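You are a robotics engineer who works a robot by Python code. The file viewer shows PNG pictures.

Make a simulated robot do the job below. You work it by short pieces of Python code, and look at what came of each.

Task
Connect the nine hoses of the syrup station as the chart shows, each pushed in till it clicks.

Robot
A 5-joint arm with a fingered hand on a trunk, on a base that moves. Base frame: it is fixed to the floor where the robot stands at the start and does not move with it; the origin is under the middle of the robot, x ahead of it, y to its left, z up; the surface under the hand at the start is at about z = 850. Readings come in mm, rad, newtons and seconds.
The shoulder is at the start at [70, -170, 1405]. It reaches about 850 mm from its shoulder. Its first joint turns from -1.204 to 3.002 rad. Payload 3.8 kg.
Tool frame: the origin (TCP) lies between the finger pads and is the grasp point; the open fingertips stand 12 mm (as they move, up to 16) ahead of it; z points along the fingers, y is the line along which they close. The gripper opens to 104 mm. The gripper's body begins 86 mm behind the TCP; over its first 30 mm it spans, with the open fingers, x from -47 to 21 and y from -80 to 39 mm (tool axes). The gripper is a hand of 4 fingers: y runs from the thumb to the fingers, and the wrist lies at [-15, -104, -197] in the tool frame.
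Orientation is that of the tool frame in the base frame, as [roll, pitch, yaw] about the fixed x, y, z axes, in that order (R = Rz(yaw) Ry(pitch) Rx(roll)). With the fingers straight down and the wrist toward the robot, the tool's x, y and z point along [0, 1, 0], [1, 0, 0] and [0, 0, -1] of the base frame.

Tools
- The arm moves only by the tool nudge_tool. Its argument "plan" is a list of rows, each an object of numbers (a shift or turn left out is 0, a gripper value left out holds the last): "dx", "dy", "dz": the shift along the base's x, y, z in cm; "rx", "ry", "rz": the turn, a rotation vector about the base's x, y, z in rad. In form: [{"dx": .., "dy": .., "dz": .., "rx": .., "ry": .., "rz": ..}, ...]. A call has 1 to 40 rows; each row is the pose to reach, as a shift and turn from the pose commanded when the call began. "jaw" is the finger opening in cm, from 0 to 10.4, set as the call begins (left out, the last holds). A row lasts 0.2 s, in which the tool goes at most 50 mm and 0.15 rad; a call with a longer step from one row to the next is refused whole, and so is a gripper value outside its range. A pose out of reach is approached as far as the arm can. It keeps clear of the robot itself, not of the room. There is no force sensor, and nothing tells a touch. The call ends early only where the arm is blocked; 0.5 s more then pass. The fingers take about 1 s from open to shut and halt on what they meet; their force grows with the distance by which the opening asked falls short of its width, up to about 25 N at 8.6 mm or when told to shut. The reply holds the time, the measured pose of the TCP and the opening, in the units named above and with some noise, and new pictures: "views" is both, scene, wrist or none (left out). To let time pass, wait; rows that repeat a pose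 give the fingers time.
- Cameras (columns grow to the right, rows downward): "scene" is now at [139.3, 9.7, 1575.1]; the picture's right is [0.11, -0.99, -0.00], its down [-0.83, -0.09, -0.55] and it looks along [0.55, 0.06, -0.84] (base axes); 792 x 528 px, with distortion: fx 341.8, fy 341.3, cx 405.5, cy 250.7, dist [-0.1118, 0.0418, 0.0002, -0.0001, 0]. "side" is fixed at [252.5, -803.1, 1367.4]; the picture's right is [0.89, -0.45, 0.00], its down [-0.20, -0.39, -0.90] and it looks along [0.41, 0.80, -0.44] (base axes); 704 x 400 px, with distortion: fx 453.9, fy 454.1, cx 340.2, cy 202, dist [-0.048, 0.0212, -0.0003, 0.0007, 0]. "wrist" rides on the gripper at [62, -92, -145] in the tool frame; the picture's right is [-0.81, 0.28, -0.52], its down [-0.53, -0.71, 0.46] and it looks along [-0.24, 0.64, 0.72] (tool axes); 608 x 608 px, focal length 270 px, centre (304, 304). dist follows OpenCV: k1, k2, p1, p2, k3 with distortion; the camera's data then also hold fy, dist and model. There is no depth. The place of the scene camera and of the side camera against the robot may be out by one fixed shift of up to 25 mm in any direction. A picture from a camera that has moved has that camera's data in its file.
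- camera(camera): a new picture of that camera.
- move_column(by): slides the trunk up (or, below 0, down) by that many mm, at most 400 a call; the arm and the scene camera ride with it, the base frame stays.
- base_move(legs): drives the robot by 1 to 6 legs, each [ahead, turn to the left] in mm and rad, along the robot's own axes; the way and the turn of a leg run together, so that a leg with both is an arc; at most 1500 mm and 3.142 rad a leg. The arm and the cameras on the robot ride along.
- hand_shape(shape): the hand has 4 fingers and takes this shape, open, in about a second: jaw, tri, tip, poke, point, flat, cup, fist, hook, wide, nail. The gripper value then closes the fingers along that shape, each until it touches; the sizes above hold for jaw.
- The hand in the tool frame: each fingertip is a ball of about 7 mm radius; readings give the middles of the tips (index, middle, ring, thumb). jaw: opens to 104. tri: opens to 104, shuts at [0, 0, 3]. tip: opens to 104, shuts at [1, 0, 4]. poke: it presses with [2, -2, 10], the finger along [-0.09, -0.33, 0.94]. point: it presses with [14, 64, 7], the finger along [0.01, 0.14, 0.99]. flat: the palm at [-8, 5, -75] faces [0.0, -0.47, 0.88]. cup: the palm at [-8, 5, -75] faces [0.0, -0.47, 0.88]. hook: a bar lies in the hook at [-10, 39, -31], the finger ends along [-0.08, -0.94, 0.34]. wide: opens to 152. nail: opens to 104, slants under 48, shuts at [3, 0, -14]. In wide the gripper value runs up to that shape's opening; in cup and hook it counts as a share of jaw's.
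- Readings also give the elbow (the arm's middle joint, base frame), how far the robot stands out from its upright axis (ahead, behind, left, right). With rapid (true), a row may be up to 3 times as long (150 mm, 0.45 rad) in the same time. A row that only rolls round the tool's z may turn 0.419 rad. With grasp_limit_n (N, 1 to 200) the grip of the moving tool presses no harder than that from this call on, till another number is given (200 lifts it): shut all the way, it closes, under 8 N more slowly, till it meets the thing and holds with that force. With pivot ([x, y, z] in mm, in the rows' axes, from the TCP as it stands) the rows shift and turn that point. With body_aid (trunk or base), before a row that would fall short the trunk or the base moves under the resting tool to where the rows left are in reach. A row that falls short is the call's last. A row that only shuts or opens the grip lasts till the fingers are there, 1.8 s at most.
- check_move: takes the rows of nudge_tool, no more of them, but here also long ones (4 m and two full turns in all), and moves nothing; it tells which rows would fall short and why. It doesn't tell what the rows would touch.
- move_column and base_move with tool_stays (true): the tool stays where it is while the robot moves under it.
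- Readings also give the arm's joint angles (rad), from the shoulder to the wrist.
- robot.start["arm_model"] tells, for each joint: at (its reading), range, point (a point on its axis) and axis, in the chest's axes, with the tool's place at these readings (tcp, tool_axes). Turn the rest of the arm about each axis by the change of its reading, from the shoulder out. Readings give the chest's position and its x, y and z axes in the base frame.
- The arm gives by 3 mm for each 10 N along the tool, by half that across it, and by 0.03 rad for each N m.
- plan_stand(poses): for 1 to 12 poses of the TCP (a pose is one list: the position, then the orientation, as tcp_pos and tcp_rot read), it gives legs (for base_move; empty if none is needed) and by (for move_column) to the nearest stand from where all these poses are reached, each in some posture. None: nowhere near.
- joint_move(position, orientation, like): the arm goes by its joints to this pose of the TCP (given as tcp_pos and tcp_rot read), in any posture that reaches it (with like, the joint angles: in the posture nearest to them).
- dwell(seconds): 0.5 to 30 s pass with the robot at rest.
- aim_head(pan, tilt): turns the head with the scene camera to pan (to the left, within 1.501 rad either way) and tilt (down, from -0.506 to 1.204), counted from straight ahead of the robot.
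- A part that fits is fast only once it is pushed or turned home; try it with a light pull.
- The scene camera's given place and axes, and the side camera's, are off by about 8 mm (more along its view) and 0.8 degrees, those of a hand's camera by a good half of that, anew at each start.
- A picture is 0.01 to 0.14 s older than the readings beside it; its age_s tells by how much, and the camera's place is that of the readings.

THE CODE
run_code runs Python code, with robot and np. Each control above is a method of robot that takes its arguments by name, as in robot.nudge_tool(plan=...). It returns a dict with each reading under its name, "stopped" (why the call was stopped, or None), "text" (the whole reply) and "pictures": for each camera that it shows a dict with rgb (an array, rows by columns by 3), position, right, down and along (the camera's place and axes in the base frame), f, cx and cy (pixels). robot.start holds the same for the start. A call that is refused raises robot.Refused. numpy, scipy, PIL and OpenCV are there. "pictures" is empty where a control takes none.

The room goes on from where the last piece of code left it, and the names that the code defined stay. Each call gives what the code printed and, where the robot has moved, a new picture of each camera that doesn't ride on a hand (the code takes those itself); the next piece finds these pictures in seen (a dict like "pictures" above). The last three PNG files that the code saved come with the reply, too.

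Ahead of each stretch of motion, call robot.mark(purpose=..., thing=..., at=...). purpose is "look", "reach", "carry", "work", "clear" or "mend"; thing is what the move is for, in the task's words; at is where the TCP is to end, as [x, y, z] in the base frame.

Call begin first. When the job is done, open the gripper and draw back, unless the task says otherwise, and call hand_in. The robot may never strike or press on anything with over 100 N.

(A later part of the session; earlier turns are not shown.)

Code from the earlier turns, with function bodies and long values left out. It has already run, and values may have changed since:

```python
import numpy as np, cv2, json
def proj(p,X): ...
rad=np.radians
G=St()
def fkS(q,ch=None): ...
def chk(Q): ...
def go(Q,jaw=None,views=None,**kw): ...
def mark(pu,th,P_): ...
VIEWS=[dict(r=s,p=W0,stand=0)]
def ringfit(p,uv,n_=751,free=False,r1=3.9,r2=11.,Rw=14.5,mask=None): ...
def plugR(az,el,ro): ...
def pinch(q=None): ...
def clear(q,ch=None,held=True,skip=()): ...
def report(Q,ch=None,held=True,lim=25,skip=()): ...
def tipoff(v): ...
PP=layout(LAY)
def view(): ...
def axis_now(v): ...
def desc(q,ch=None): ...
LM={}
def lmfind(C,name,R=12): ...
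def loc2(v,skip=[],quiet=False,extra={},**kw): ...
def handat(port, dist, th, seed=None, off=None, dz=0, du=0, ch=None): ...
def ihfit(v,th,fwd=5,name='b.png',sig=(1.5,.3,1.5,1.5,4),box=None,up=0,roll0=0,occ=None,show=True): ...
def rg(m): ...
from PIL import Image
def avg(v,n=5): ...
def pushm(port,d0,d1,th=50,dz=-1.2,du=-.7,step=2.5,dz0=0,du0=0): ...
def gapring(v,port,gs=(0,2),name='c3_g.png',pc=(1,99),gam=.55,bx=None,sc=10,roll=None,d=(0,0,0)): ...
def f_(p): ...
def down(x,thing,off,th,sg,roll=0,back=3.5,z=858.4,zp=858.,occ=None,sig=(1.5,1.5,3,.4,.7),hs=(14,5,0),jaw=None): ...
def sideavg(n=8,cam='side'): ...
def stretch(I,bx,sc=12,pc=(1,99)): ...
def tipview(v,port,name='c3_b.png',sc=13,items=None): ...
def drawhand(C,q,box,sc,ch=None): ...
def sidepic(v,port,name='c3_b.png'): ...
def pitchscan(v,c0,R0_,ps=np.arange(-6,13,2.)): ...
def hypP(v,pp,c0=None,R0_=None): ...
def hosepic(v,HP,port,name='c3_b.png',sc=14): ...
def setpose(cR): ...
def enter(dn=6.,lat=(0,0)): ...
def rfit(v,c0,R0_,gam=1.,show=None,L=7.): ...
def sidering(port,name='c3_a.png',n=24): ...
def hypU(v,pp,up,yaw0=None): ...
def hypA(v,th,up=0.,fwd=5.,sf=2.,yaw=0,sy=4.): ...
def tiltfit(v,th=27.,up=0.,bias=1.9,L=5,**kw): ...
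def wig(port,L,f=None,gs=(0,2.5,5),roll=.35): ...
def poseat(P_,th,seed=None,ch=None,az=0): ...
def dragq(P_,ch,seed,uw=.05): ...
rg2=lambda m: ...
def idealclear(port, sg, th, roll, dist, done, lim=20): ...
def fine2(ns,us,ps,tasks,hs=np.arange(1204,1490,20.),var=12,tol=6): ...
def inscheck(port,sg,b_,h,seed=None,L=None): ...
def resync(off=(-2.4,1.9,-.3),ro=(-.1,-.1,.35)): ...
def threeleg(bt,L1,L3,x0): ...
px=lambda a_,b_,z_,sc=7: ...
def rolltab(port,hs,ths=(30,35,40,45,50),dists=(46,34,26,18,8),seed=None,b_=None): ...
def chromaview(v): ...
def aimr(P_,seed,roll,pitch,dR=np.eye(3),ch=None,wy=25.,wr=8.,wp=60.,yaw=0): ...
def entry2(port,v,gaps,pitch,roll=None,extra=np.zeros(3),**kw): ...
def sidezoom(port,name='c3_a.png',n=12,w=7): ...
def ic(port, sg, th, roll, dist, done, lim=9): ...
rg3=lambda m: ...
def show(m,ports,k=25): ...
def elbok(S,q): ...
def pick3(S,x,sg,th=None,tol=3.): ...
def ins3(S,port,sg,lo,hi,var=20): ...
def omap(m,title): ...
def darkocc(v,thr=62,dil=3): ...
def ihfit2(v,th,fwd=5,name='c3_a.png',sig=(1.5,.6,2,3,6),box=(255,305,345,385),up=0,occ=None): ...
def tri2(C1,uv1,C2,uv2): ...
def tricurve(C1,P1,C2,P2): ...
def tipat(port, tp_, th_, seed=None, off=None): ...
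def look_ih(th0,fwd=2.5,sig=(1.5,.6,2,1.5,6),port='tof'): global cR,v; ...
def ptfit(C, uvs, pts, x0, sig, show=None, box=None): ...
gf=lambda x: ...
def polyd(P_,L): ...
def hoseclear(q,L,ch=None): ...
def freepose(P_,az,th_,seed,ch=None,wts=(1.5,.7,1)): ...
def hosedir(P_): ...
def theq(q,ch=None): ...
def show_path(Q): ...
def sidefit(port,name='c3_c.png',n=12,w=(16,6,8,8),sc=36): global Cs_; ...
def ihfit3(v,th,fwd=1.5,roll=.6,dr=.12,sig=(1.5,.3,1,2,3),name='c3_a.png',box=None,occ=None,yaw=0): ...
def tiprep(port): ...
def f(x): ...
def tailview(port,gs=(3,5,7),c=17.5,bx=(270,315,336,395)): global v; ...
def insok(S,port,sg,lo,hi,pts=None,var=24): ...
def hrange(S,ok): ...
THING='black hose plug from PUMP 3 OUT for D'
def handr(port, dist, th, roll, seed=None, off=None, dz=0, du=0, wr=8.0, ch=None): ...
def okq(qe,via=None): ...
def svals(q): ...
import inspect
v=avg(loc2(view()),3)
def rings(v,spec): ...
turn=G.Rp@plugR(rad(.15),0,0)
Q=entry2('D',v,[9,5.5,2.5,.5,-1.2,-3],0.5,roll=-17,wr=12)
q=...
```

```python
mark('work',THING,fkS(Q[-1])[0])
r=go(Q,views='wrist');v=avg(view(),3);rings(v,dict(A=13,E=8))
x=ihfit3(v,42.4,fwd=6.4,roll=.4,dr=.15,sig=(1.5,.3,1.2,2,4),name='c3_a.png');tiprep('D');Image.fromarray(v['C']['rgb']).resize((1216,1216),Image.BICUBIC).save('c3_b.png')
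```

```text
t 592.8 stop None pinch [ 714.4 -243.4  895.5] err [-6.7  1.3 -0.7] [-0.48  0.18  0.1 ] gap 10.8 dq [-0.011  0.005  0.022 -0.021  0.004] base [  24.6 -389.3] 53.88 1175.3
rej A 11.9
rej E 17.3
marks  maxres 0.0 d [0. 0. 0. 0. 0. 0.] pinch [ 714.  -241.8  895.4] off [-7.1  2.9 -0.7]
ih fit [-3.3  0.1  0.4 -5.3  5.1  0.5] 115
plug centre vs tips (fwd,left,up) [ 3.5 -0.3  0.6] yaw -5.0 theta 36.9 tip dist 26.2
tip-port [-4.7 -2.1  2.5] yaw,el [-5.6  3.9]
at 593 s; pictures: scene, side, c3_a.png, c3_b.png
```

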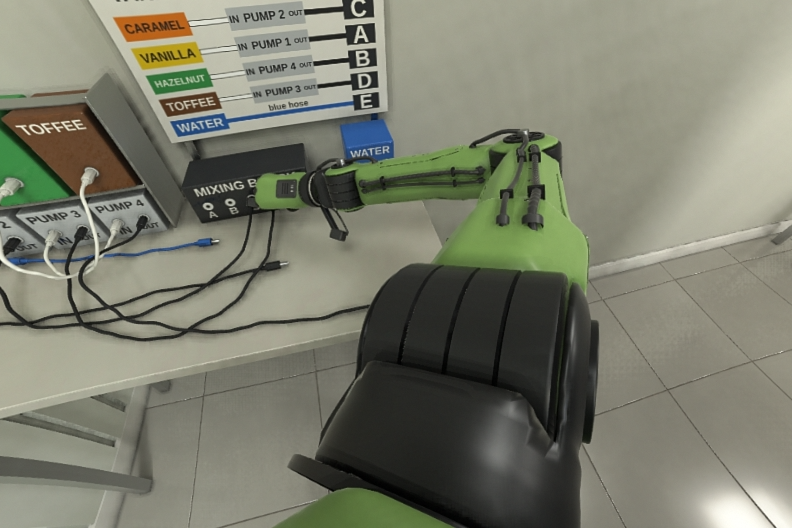

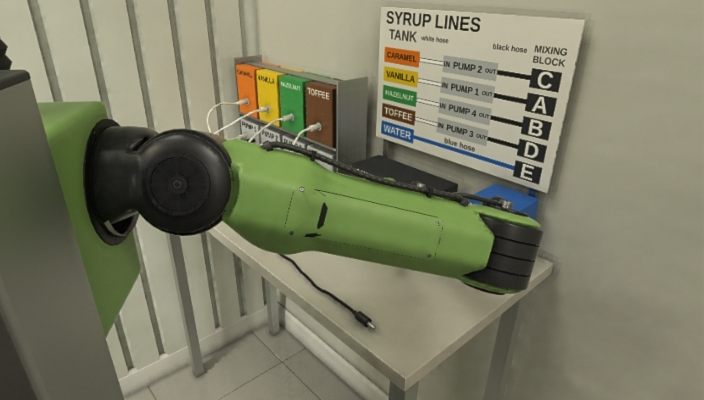

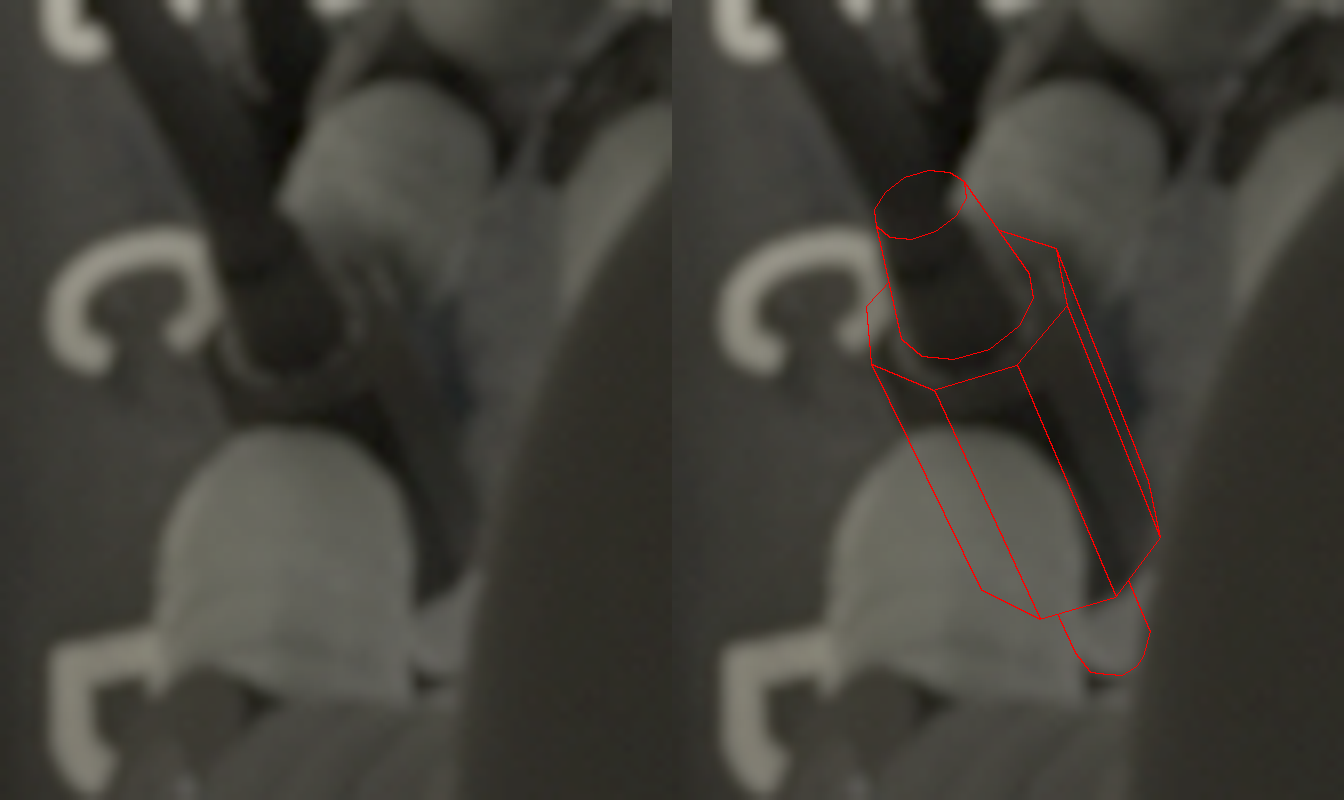

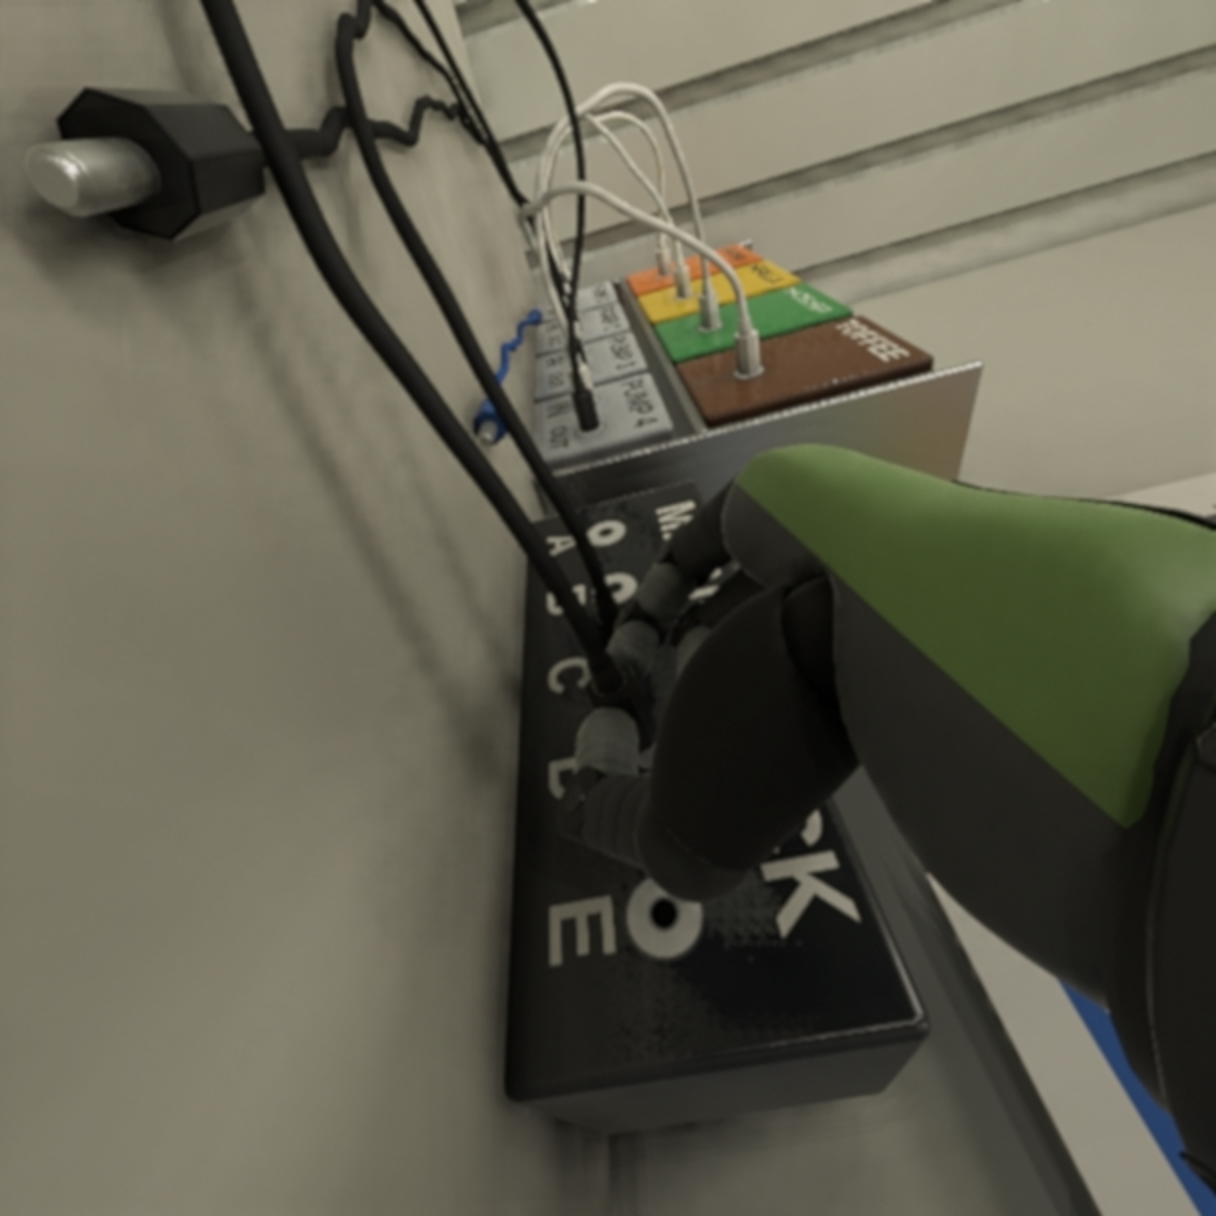

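```python
for k,Rw in (('A',11),('A',8),('E',6.5),('E',6)):
    uv,xx,e=ringfit(v['C'],proj(v['C'],PP[k])[0],PP[k][0],r1=3.75,r2=10.4,Rw=Rw);print(k,Rw,uv,proj(v['C'],PP[k])[0],xx,e)
rings(v,dict(A=8,E=6))
x=ihfit3(v,39,fwd=5.4,roll=.4,dr=.15,sig=(1.,.3,1.,2,4),name='c3_a.png');tiprep('D')
tipview(v,'D',name='c3_b.png');print(np.array(r['fingertips']).round(1))
```

```text
A 11 [302.79 265.84] [302.59 267.58] [-101.73  895.63    0.88] 10.796607134220755
A 8 [302.48 265.68] [302.59 267.58] [-101.3   895.33    0.84] 4.651568550549693
E 6.5 [331.49 456.14] [331.79 457.75] [-288.18  895.11    1.11] 10.679626159463487
E 6 [331.5 456.1] [331.79 457.75] [-288.16  895.12    1.61] 7.387807311072739
marks A E maxres 0.04 d [ 2.  -0.1 -0.3 -1.1  0.1 -1.1] pinch [ 716.  -241.9  895.2] off [-5.1  2.8 -0.9]
ih fit [ 0.7 -0.  -0.2  1.1 -1.   0.3] 113
plug centre vs tips (fwd,left,up) [ 6.5 -0.  -0. ] yaw 1.3 theta 40.0 tip dist 26.2
tip-port [0.6 1.6 1.5] yaw,el [1.2 3.4]
[[  4.1  11.7 -14.1]
 [ -7.5  -1.5 -58.7]
 [-24.4  -4.6 -65.8]
 [  3.7 -14.5 -14.8]]
at 593 s; pictures: c3_a.png, c3_b.png
```

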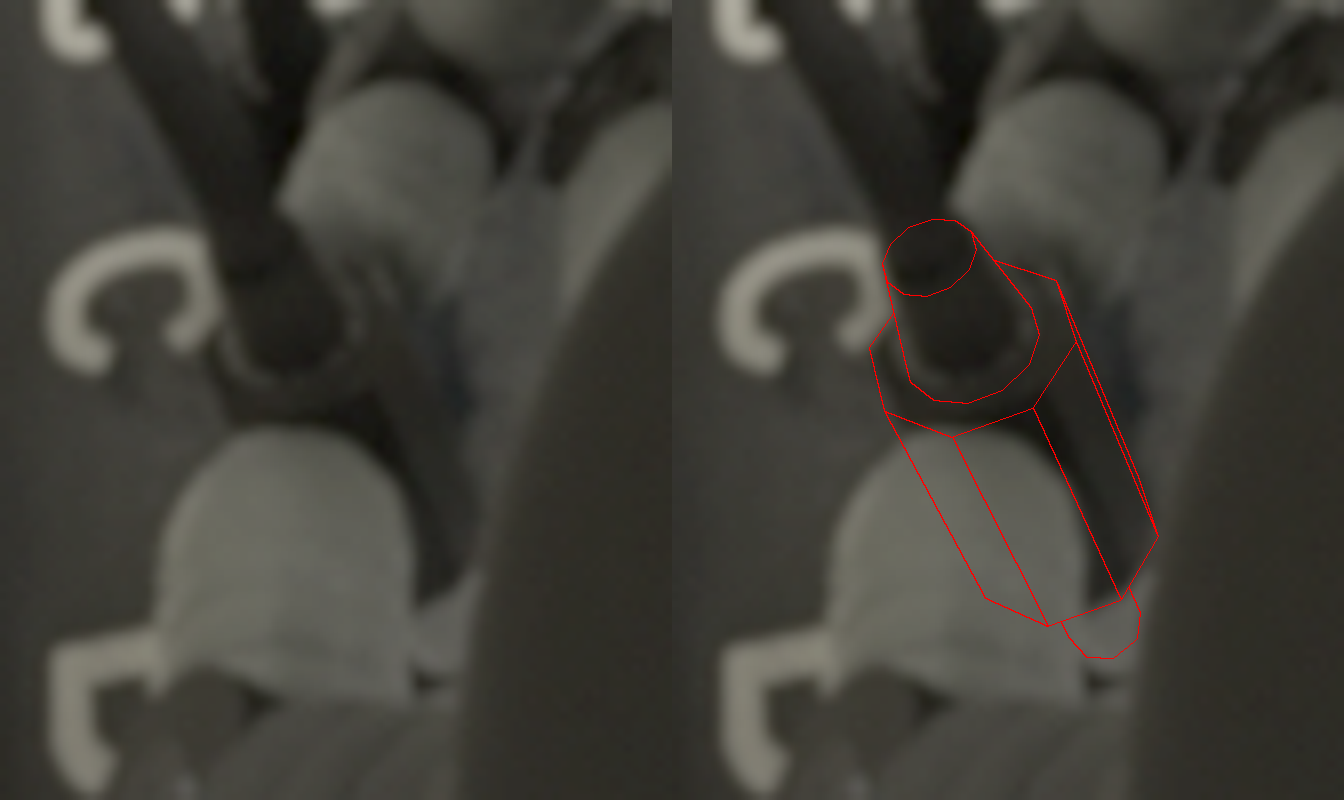

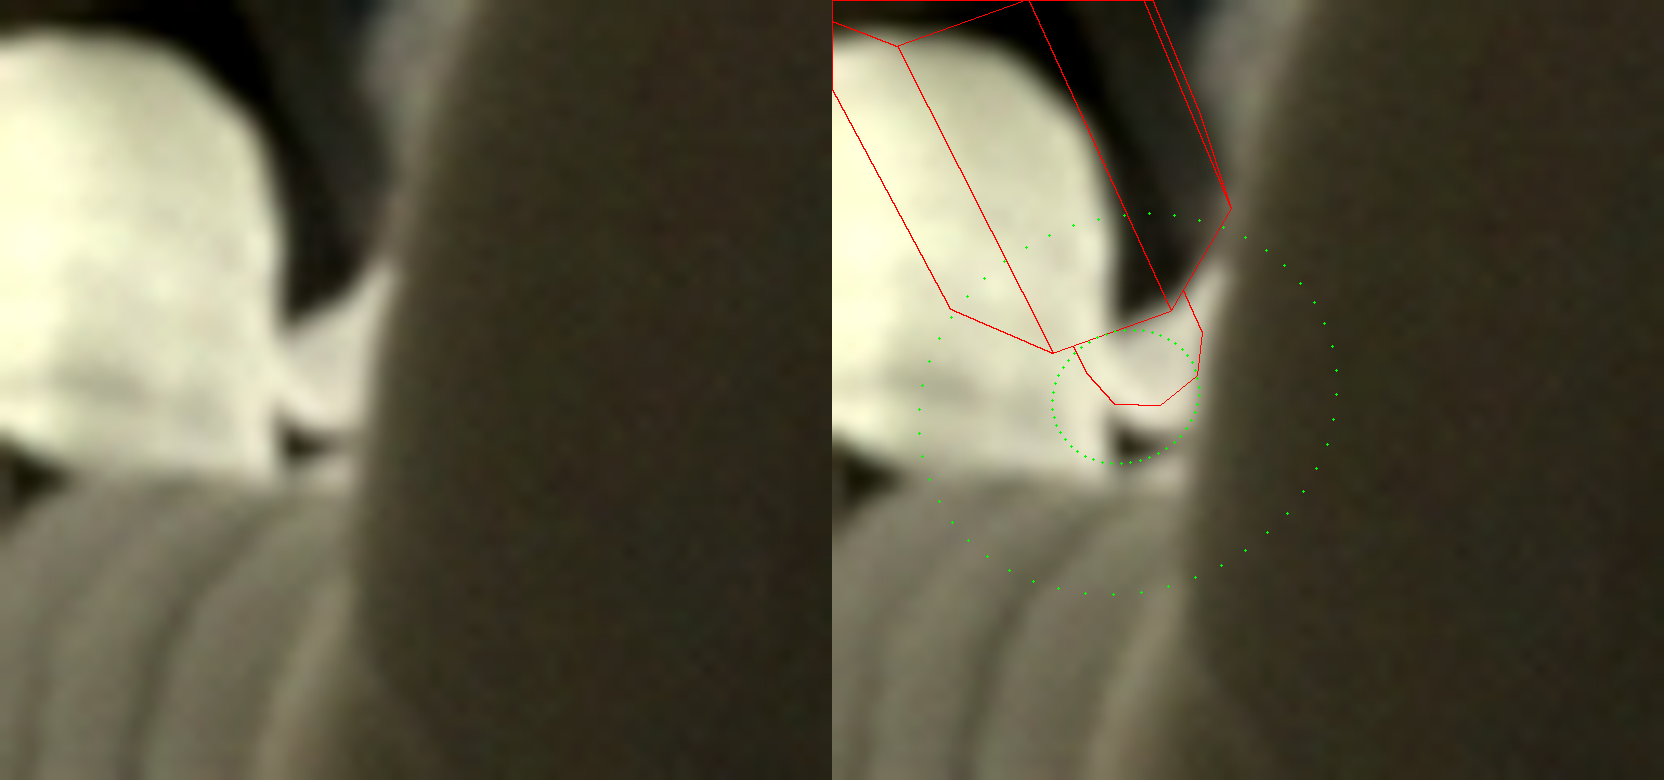

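```python
vU=[w for w in VIEWS if 'A' in w.get('obs',{}) and w is not v][-1]
setpose((G.c,G.Rp@plugR(rad(-1.1),rad(.3),0)));tiprep('D')
Q=entry2('D',vU,[1.6,1.4],2.5,roll=-21,wr=12,extra=np.array([0,0,-.2]));print(chk(Q))
for q in [G.q]+list(Q): print(pinch(q).round(1))
mark('mend',THING,fkS(Q[-1])[0])
r=go(Q,views='wrist');v=avg(view(),3);rings(v,dict(A=8,E=6))
x=ihfit3(v,40,fwd=6.3,roll=.4,dr=.15,sig=(1.,.3,1.,2,4),name='c3_a.png');tiprep('D');tipview(v,'D',name='c3_b.png')
```

```text
tip-port [0.6 1.1 1.3] yaw,el [0.2 2.9]
1.6 [-0.34  1.32  1.75 -0.14  0.57] yaw,pitch [-0.   2.1] roll -21.6
1.4 [-0.34  1.31  1.75 -0.14  0.56] yaw,pitch [0.  2.5] roll -21.4
every row is in reach
[ 721.  -244.7  896.1]
[ 716.9 -245.   895.5]
[ 717.2 -245.   895.3]
t 593.8 stop None pinch [ 713.4 -242.4  894.4] err [-3.8  2.6 -0.9] [-0.12  0.36  0.05] gap 10.6 dq [-0.006  0.002  0.01  -0.007  0.006] base [  24.6 -389.3] 53.88 1175.3
marks A E maxres 0.03 d [ 1.5 -1.  -0.5 -0.   0.1 -0.9] pinch [ 714.3 -242.6  893.9] off [-2.8  2.4 -1.4]
ih fit [ 0.3  0.  -0.4 -0.1  1.   0.4] 101
plug centre vs tips (fwd,left,up) [ 6.1 -0.3 -0.4] yaw -0.5 theta 39.0 tip dist 27.4
tip-port [0.3 0.6 0.6] yaw,el [0.3 3.5]
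at 594 s; pictures: scene, side, c3_a.png, c3_b.png
```

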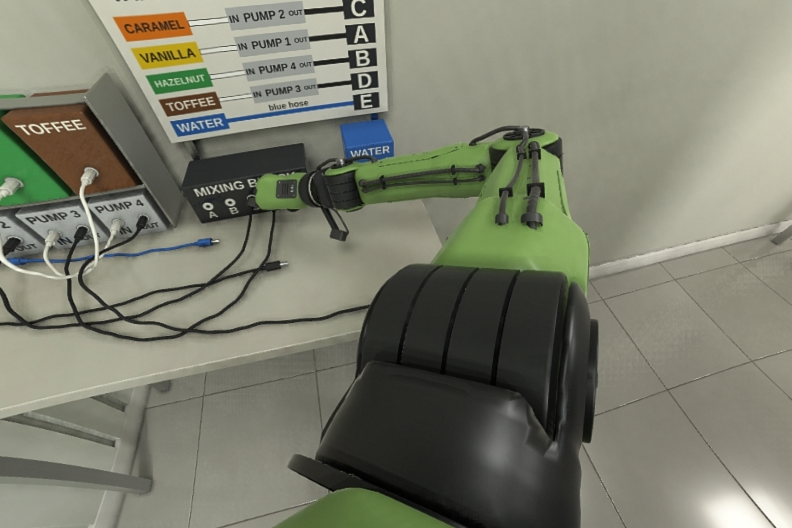

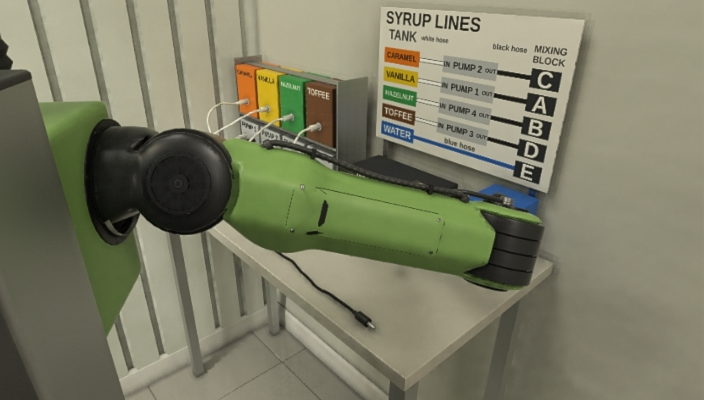

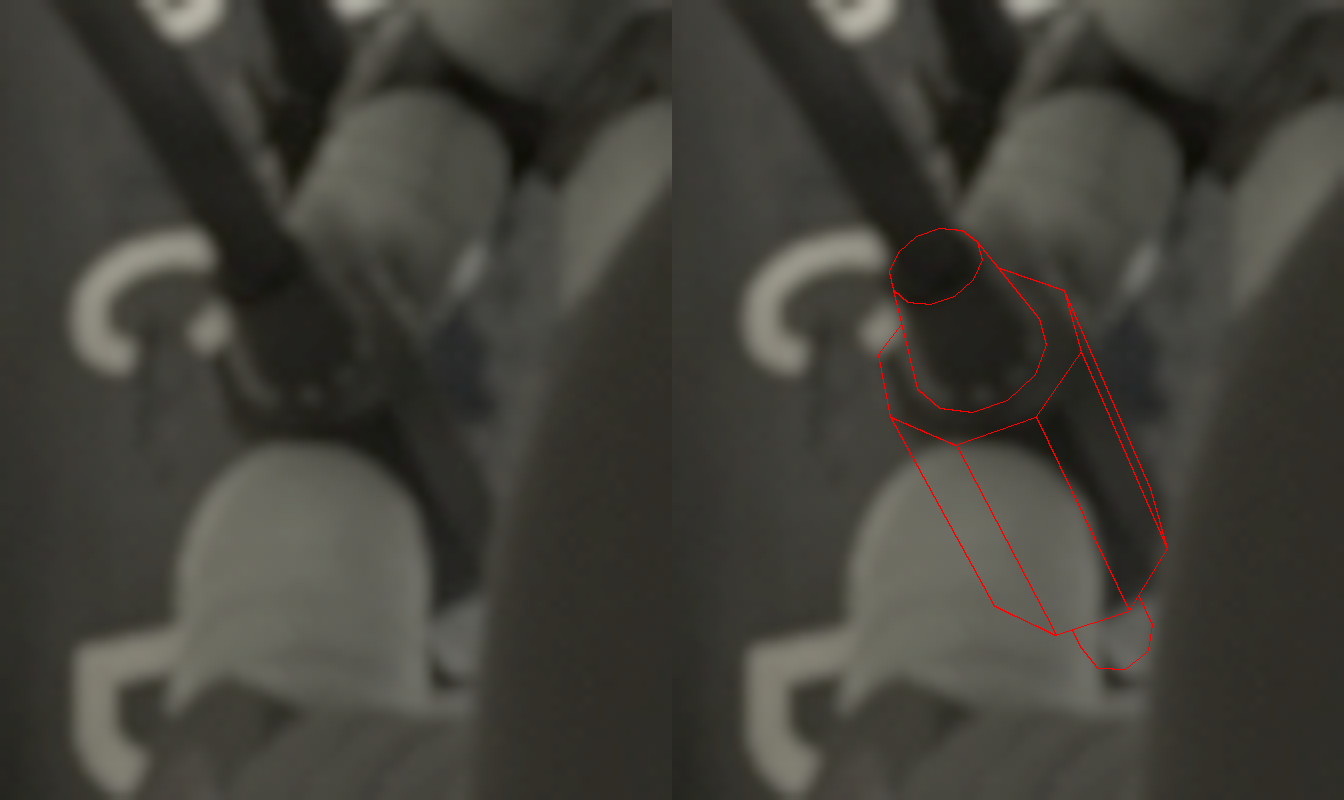

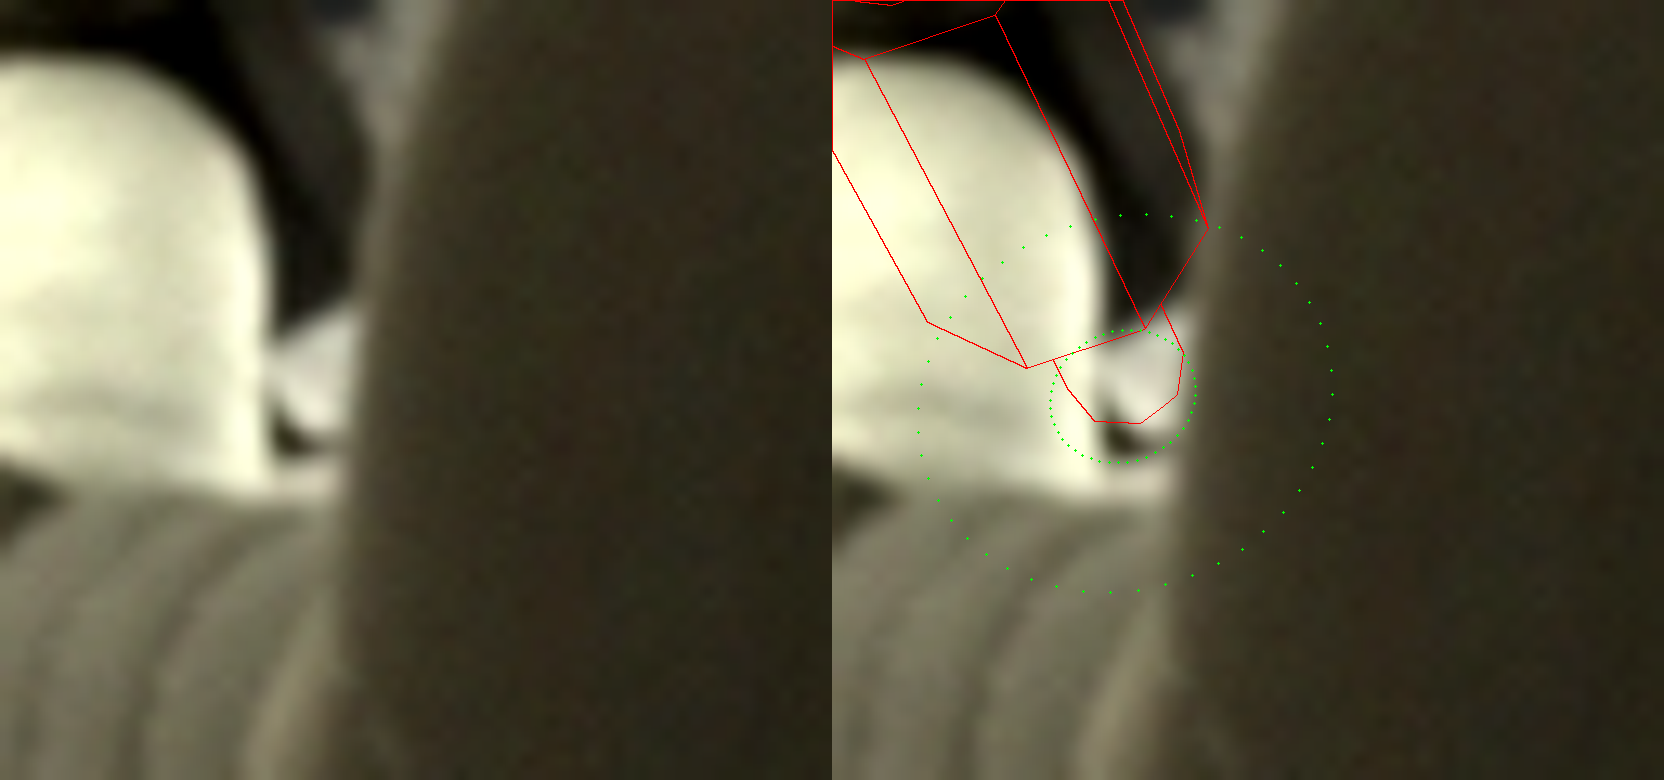

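```python
setpose((G.c,G.Rp@plugR(rad(.9),rad(2.6),0)));tiprep('D')
p_,R=fkS(G.q);t0=p_+R@G.tip;a0=R@G.ax;Tp,TR=v['T'];e0=Tp+TR@G.tip-PP['D'];pit=np.degrees(np.arcsin(axis_now(v)[2]))
qa=aimr(t0+[-2.2,0,0],G.q,-21,pit,dR=v['dR'],wr=12,yaw=np.degrees(axis_now(v)[1]))
qb=aimr(t0+[-2.2,-e0[1],-e0[2]],qa,-21,pit-1.5,dR=v['dR'],wr=12,yaw=0)
Q=np.array([qa,qb]);print(chk(Q))
for q in [G.q]+list(Q): print(pinch(q).round(1),desc(q))
mark('mend',THING,fkS(Q[-1])[0])
r=go(Q,views='wrist');v=avg(view(),5);rings(v,dict(A=8,E=6));tiprep('D');tipview(v,'D',name='c3_b.png')
sv=(G.c,G.Rp);x=ihfit3(v,38,fwd=6.3,roll=.4,dr=.15,sig=(1.,.3,1.,2,4),name='c3_a.png');tiprep('D');fitp=(G.c,G.Rp);setpose(sv)
```

```text
tip-port [0.2 0.1 1.8] yaw,el [-0.7  6.1]
every row is in reach
[ 717.2 -245.   895.3] q [-0.34  1.31  1.75 -0.14  0.56] pinch [ 717. -245.  895.] az 0 el 6 roll -21 cam [ 581. -361.  914.] wrist [ 609. -396.  994.] elbow [ 467. -627. 1084.]
[ 715.  -245.   895.3] q [-0.35  1.32  1.76 -0.16  0.57] pinch [ 715. -245.  895.] az 0 el 6 roll -20 cam [ 578. -361.  915.] wrist [ 607. -395.  995.] elbow [ 468. -627. 1087.]
[ 714.9 -245.6  894.4] q [-0.36  1.33  1.74 -0.11  0.6 ] pinch [ 715. -246.  894.] az 0 el 4 roll -21 cam [ 580. -364.  916.] wrist [ 612. -399.  995.] elbow [ 469. -627. 1089.]
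t 594.6 stop None pinch [ 711.3 -244.5  892.8] err [-3.6  1.  -1.7] [-0.5   0.45 -0.24] gap 10.7 dq [-0.01   0.009  0.015 -0.02   0.011] base [  24.6 -389.3] 53.88 1175.3
rej E 19.8
marks A maxres 0.01 d [ 0.7 -0.4  0.2  0.2  0.  -0.5] pinch [ 712.1 -243.8  893.1] off [-2.8  1.7 -1.3]
tip-port [-2.  -0.9  0. ] yaw,el [-0.3  4.5]
ih fit [ 0.3 -0.  -0.2 -0.8 -3.6  0.4] 92
plug centre vs tips (fwd,left,up) [ 6.3 -0.5 -0.4] yaw -0.6 theta 41.5 tip dist 26.9
tip-port [-2.  -0.8 -2.6] yaw,el [ 0.1 -1. ]
at 595 s; pictures: scene, side, c3_b.png, c3_a.png
```

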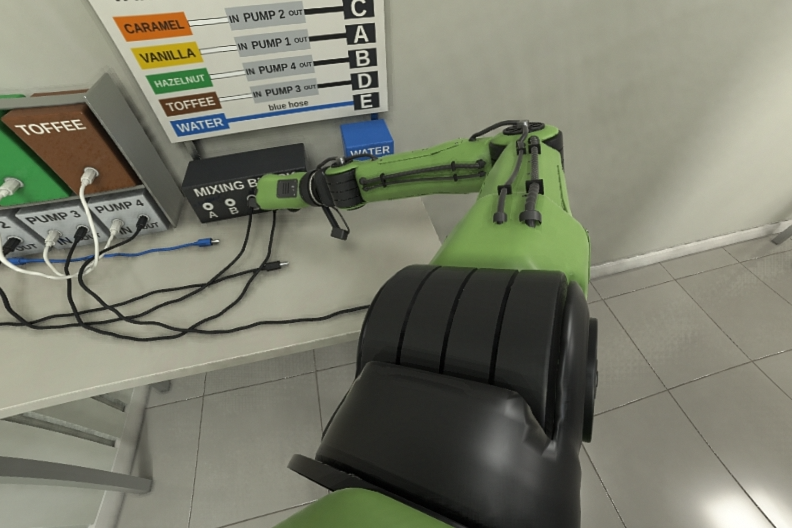

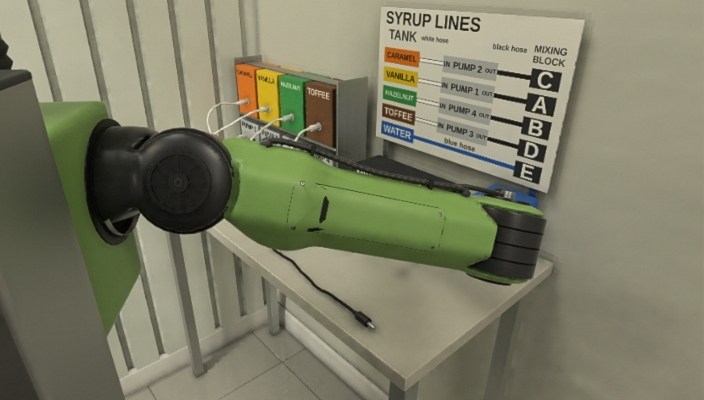

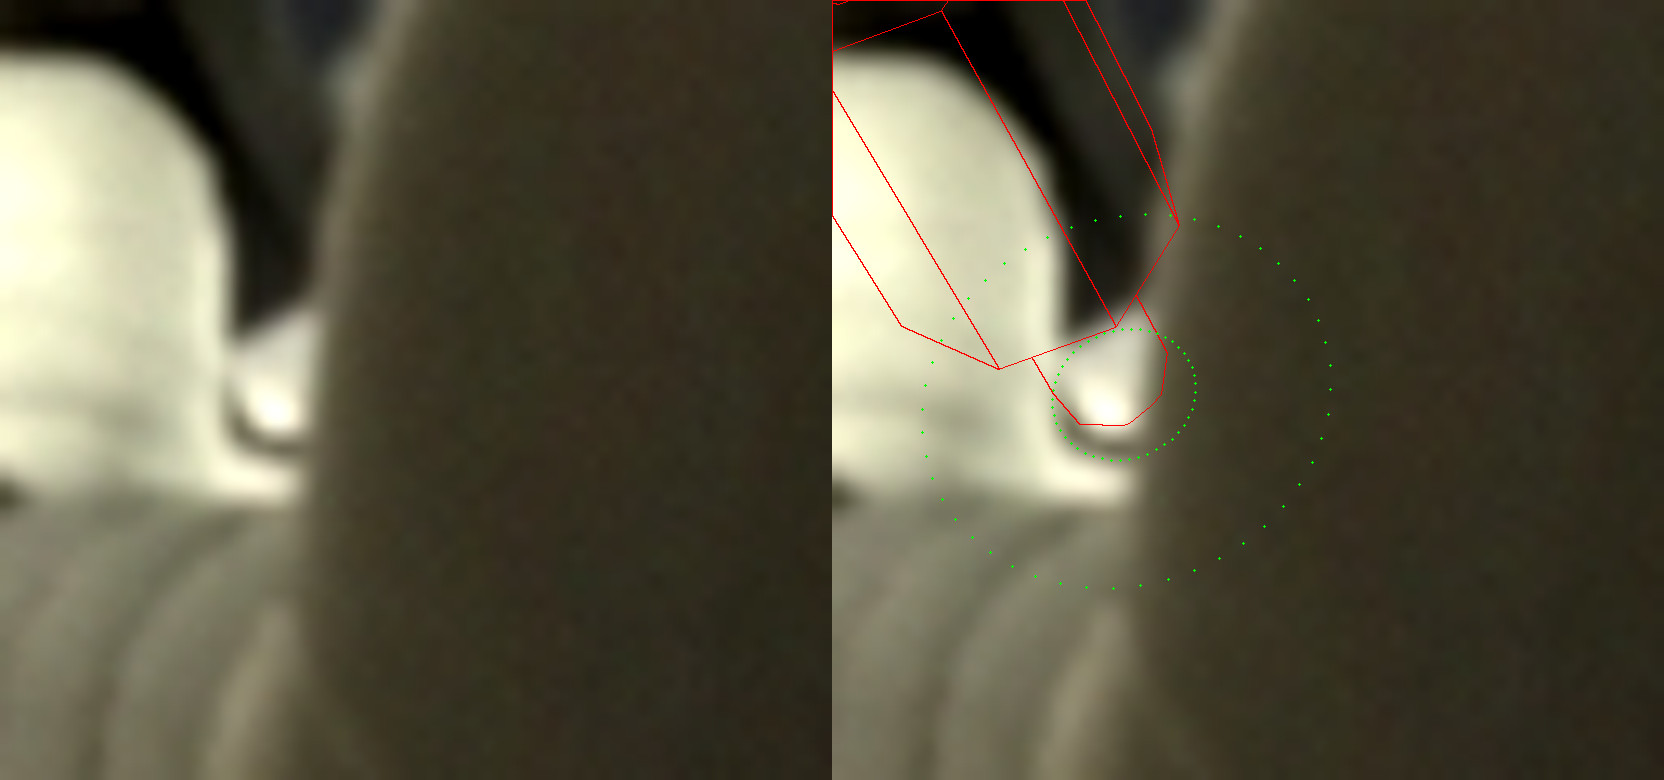

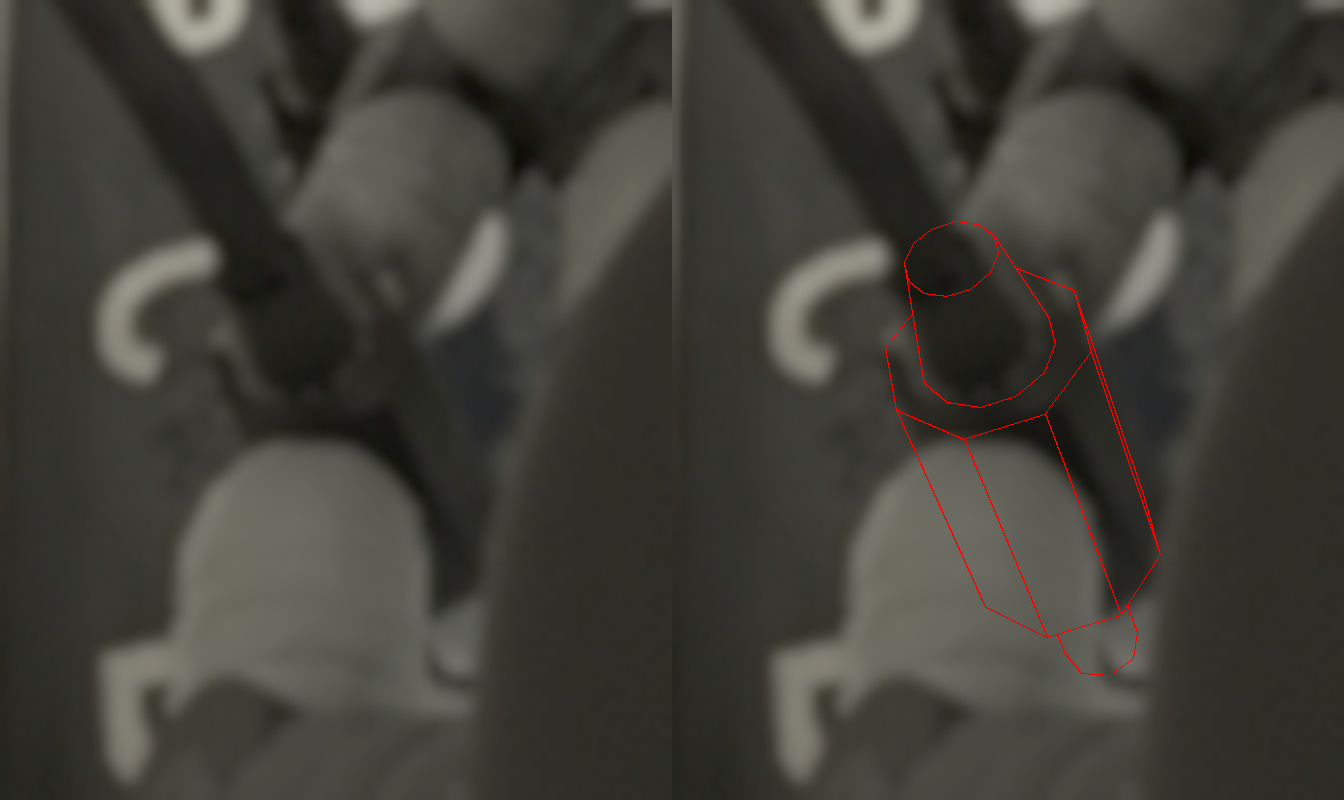

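```python
p_,R=fkS(G.q);t0=p_+R@G.tip;pit=np.degrees(np.arcsin(axis_now(v)[2]));Q=[];q=G.q
for d_ in (.9,2.2,3.8,5.6,7.5):
    q=aimr(t0+[d_,.8,-.1],q,-21.5,pit,dR=v['dR'],wr=12,yaw=0);Q.append(q)
print(chk(Q),desc(q))
mark('work',THING,fkS(Q[-1])[0])
r=go(Q,views='wrist');v=avg(view(),5);rings(v,dict(A=8,E=6));tiprep('D');tipview(v,'D',name='c3_b.png')
```

```text
every row is in reach q [-0.32  1.28  1.69 -0.04  0.58] pinch [ 722. -245.  894.] az 0 el 5 roll -24 cam [ 589. -365.  909.] wrist [ 620. -404.  986.] elbow [ 464. -626. 1075.]
t 596.0 stop None pinch [ 717.9 -244.   892.9] err [-4.5  0.9 -1.4] [-0.5   0.18 -0.21] gap 10.7 dq [-0.008  0.007  0.021 -0.028  0.006] base [  24.6 -389.3] 53.88 1175.3
rej E 17.3
marks A maxres 0.02 d [ 0.6 -0.3  0.8  0.5 -0.  -0.4] pinch [ 717.9 -243.7  893.5] off [-4.4  1.2 -0.7]
tip-port [ 3.9 -0.6  0.7] yaw,el [-0.   4.8]
at 596 s; pictures: scene, side, c3_b.png
```

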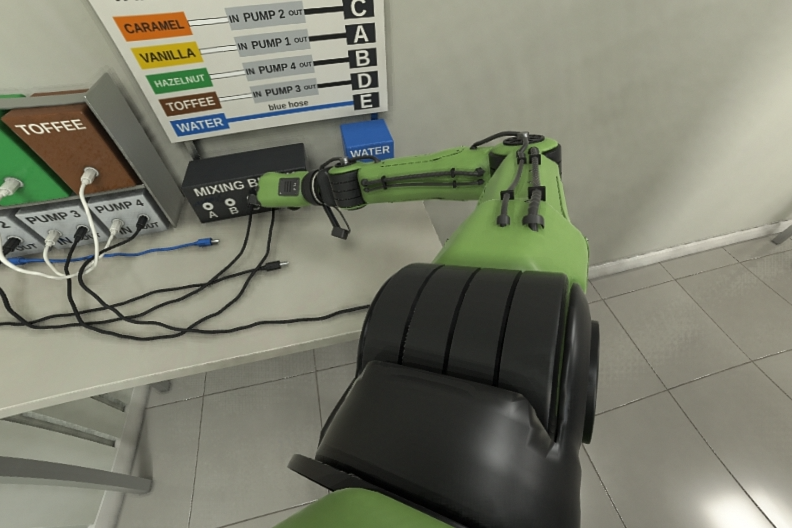

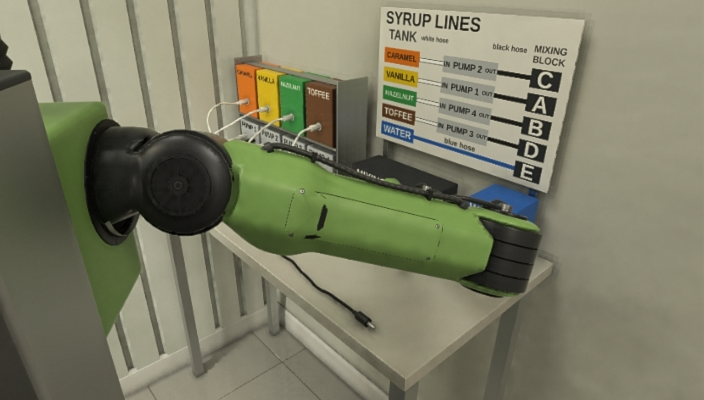

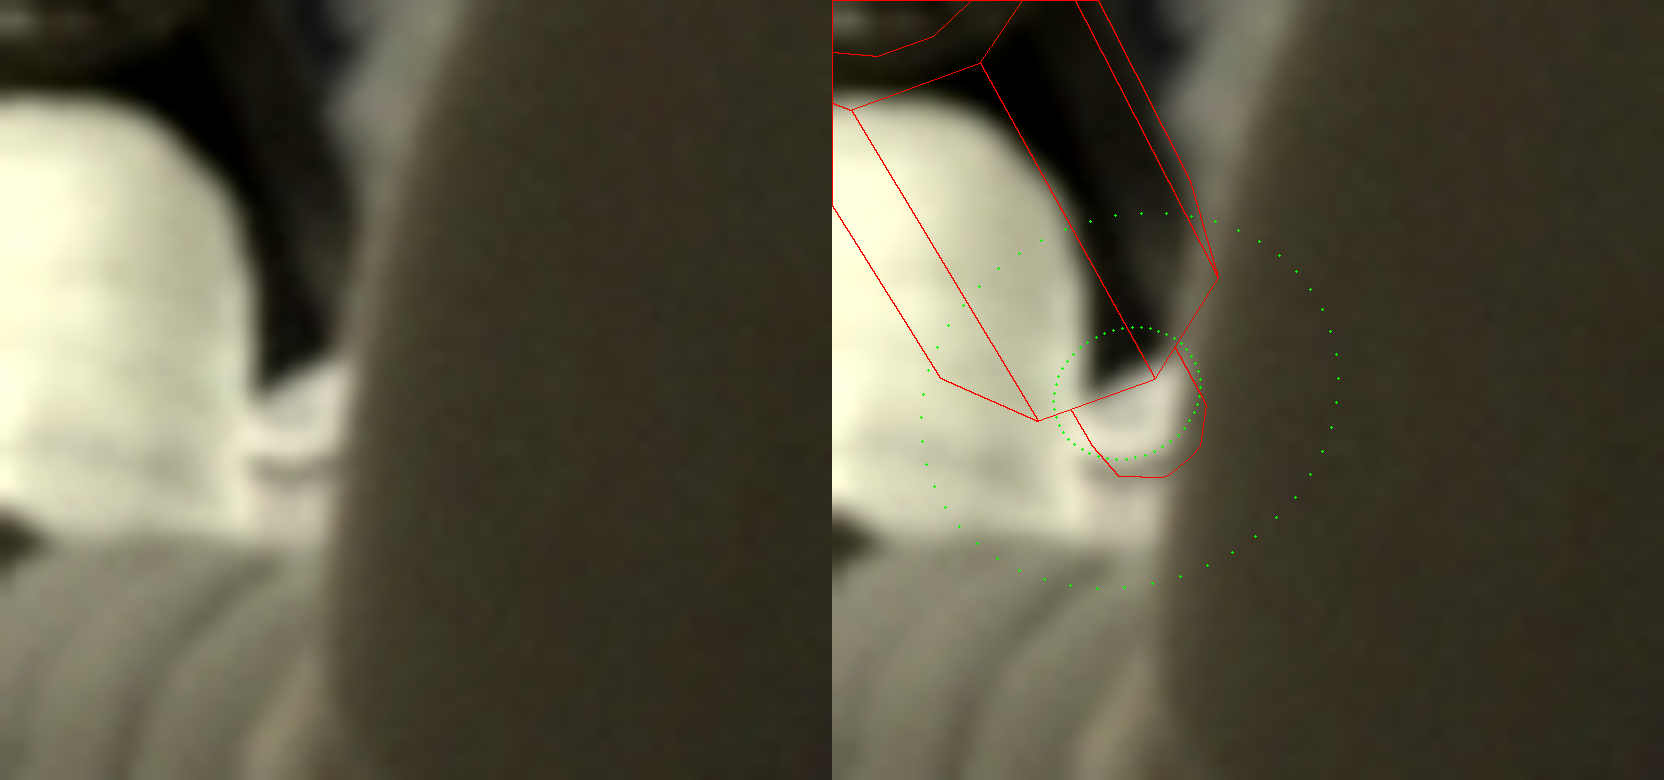

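```python
OFFp=np.array([-3.3,1.7,-1.2]);Q=[];q=G.q
for d_,t_,dz in ((27.5,43,-.8),(25,45,-.3),(22.2,47.5,0),(19.5,50,0)):
    q=handat('D',d_,t_,q,dz=dz);Q.append(q);print(desc(q))
print(chk(Q));report(Q,held=False,skip=('D',))
mark('work',THING,fkS(Q[-1])[0])
r=go(Q,grasp_limit_n=12)
Q=[G.q]+pushm('D',19.5,6,51.5,dz=-1.2,du=-2.2,dz0=-.2,du0=-.6);print(chk(Q),min(clear(q)['table'].min() for q in Q))
r=go(Q,grasp_limit_n=24,views='wrist');v=avg(view(),5);rings(v,dict(A=8));gapring(v,'D',(0,2,4),'c3_a.png',roll=0,sc=7,gam=.8)
Image.fromarray(v['C']['rgb']).resize((1216,1216),Image.BICUBIC).save('c3_b.png');print(np.array(r['fingertips']).round(1))
```

```text
q [-0.31  1.27  1.72 -0.12  0.55] pinch [ 725. -245.  895.] az -2 el 6 roll -23 cam [ 586. -359.  910.] wrist [ 614. -398.  988.] elbow [ 463. -626. 1071.]
q [-0.3   1.26  1.73 -0.15  0.5 ] pinch [ 727. -245.  896.] az -2 el 8 roll -22 cam [ 587. -358.  907.] wrist [ 612. -395.  988.] elbow [ 462. -625. 1066.]
q [-0.28  1.23  1.74 -0.18  0.44] pinch [ 730. -245.  896.] az -2 el 10 roll -21 cam [ 588. -356.  904.] wrist [ 609. -392.  986.] elbow [ 460. -624. 1060.]
q [-0.26  1.21  1.74 -0.22  0.37] pinch [ 733. -245.  896.] az -3 el 13 roll -19 cam [ 589. -354.  901.] wrist [ 606. -388.  984.] elbow [ 458. -622. 1052.]
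every row is in reach
clear block/rpip:5@3 block/rdip:6@3 block/ttip:8@3 block/itip:9@3 block/tip2:9@3 C/idip:11@3 block/idip:13@3 block/mdip:13@3 C/imid:13@3 block/mpip:14@3 C/itip:21@3 C/ipip:22@3 | margin 0.77
t 597.2 stop None pinch [ 725.4 -242.1  896.1] err [-7.5  2.7 -0.3] [-0.14  0.53 -0.18] gap 10.1 dq [-0.007  0.002  0.026 -0.028  0.009] base [  24.6 -389.3] 53.88 1175.3
every row is in reach 26.1481303795332
t 598.8 stop None pinch [ 736.2 -242.3  895.2] err [-10.2   4.8  -0. ] [-0.18  0.32  0.48] gap 11.0 dq [-0.009  0.     0.03  -0.02   0.003] base [  24.6 -389.3] 53.88 1175.3
rej A 15.4
marks lB lC maxres 0.07 d [ 0.4 -0.2  0.2  0.1 -0.  -0.2] pinch [ 735.9 -241.2  895.5] off [-10.4   5.9   0.4]
[[  2.7  12.  -14.4]
 [ -8.9  -3.3 -58.8]
 [-24.9  -4.  -66.3]
 [  5.7 -13.8 -16.4]]
at 599 s; pictures: scene, side, c3_a.png, c3_b.png
```

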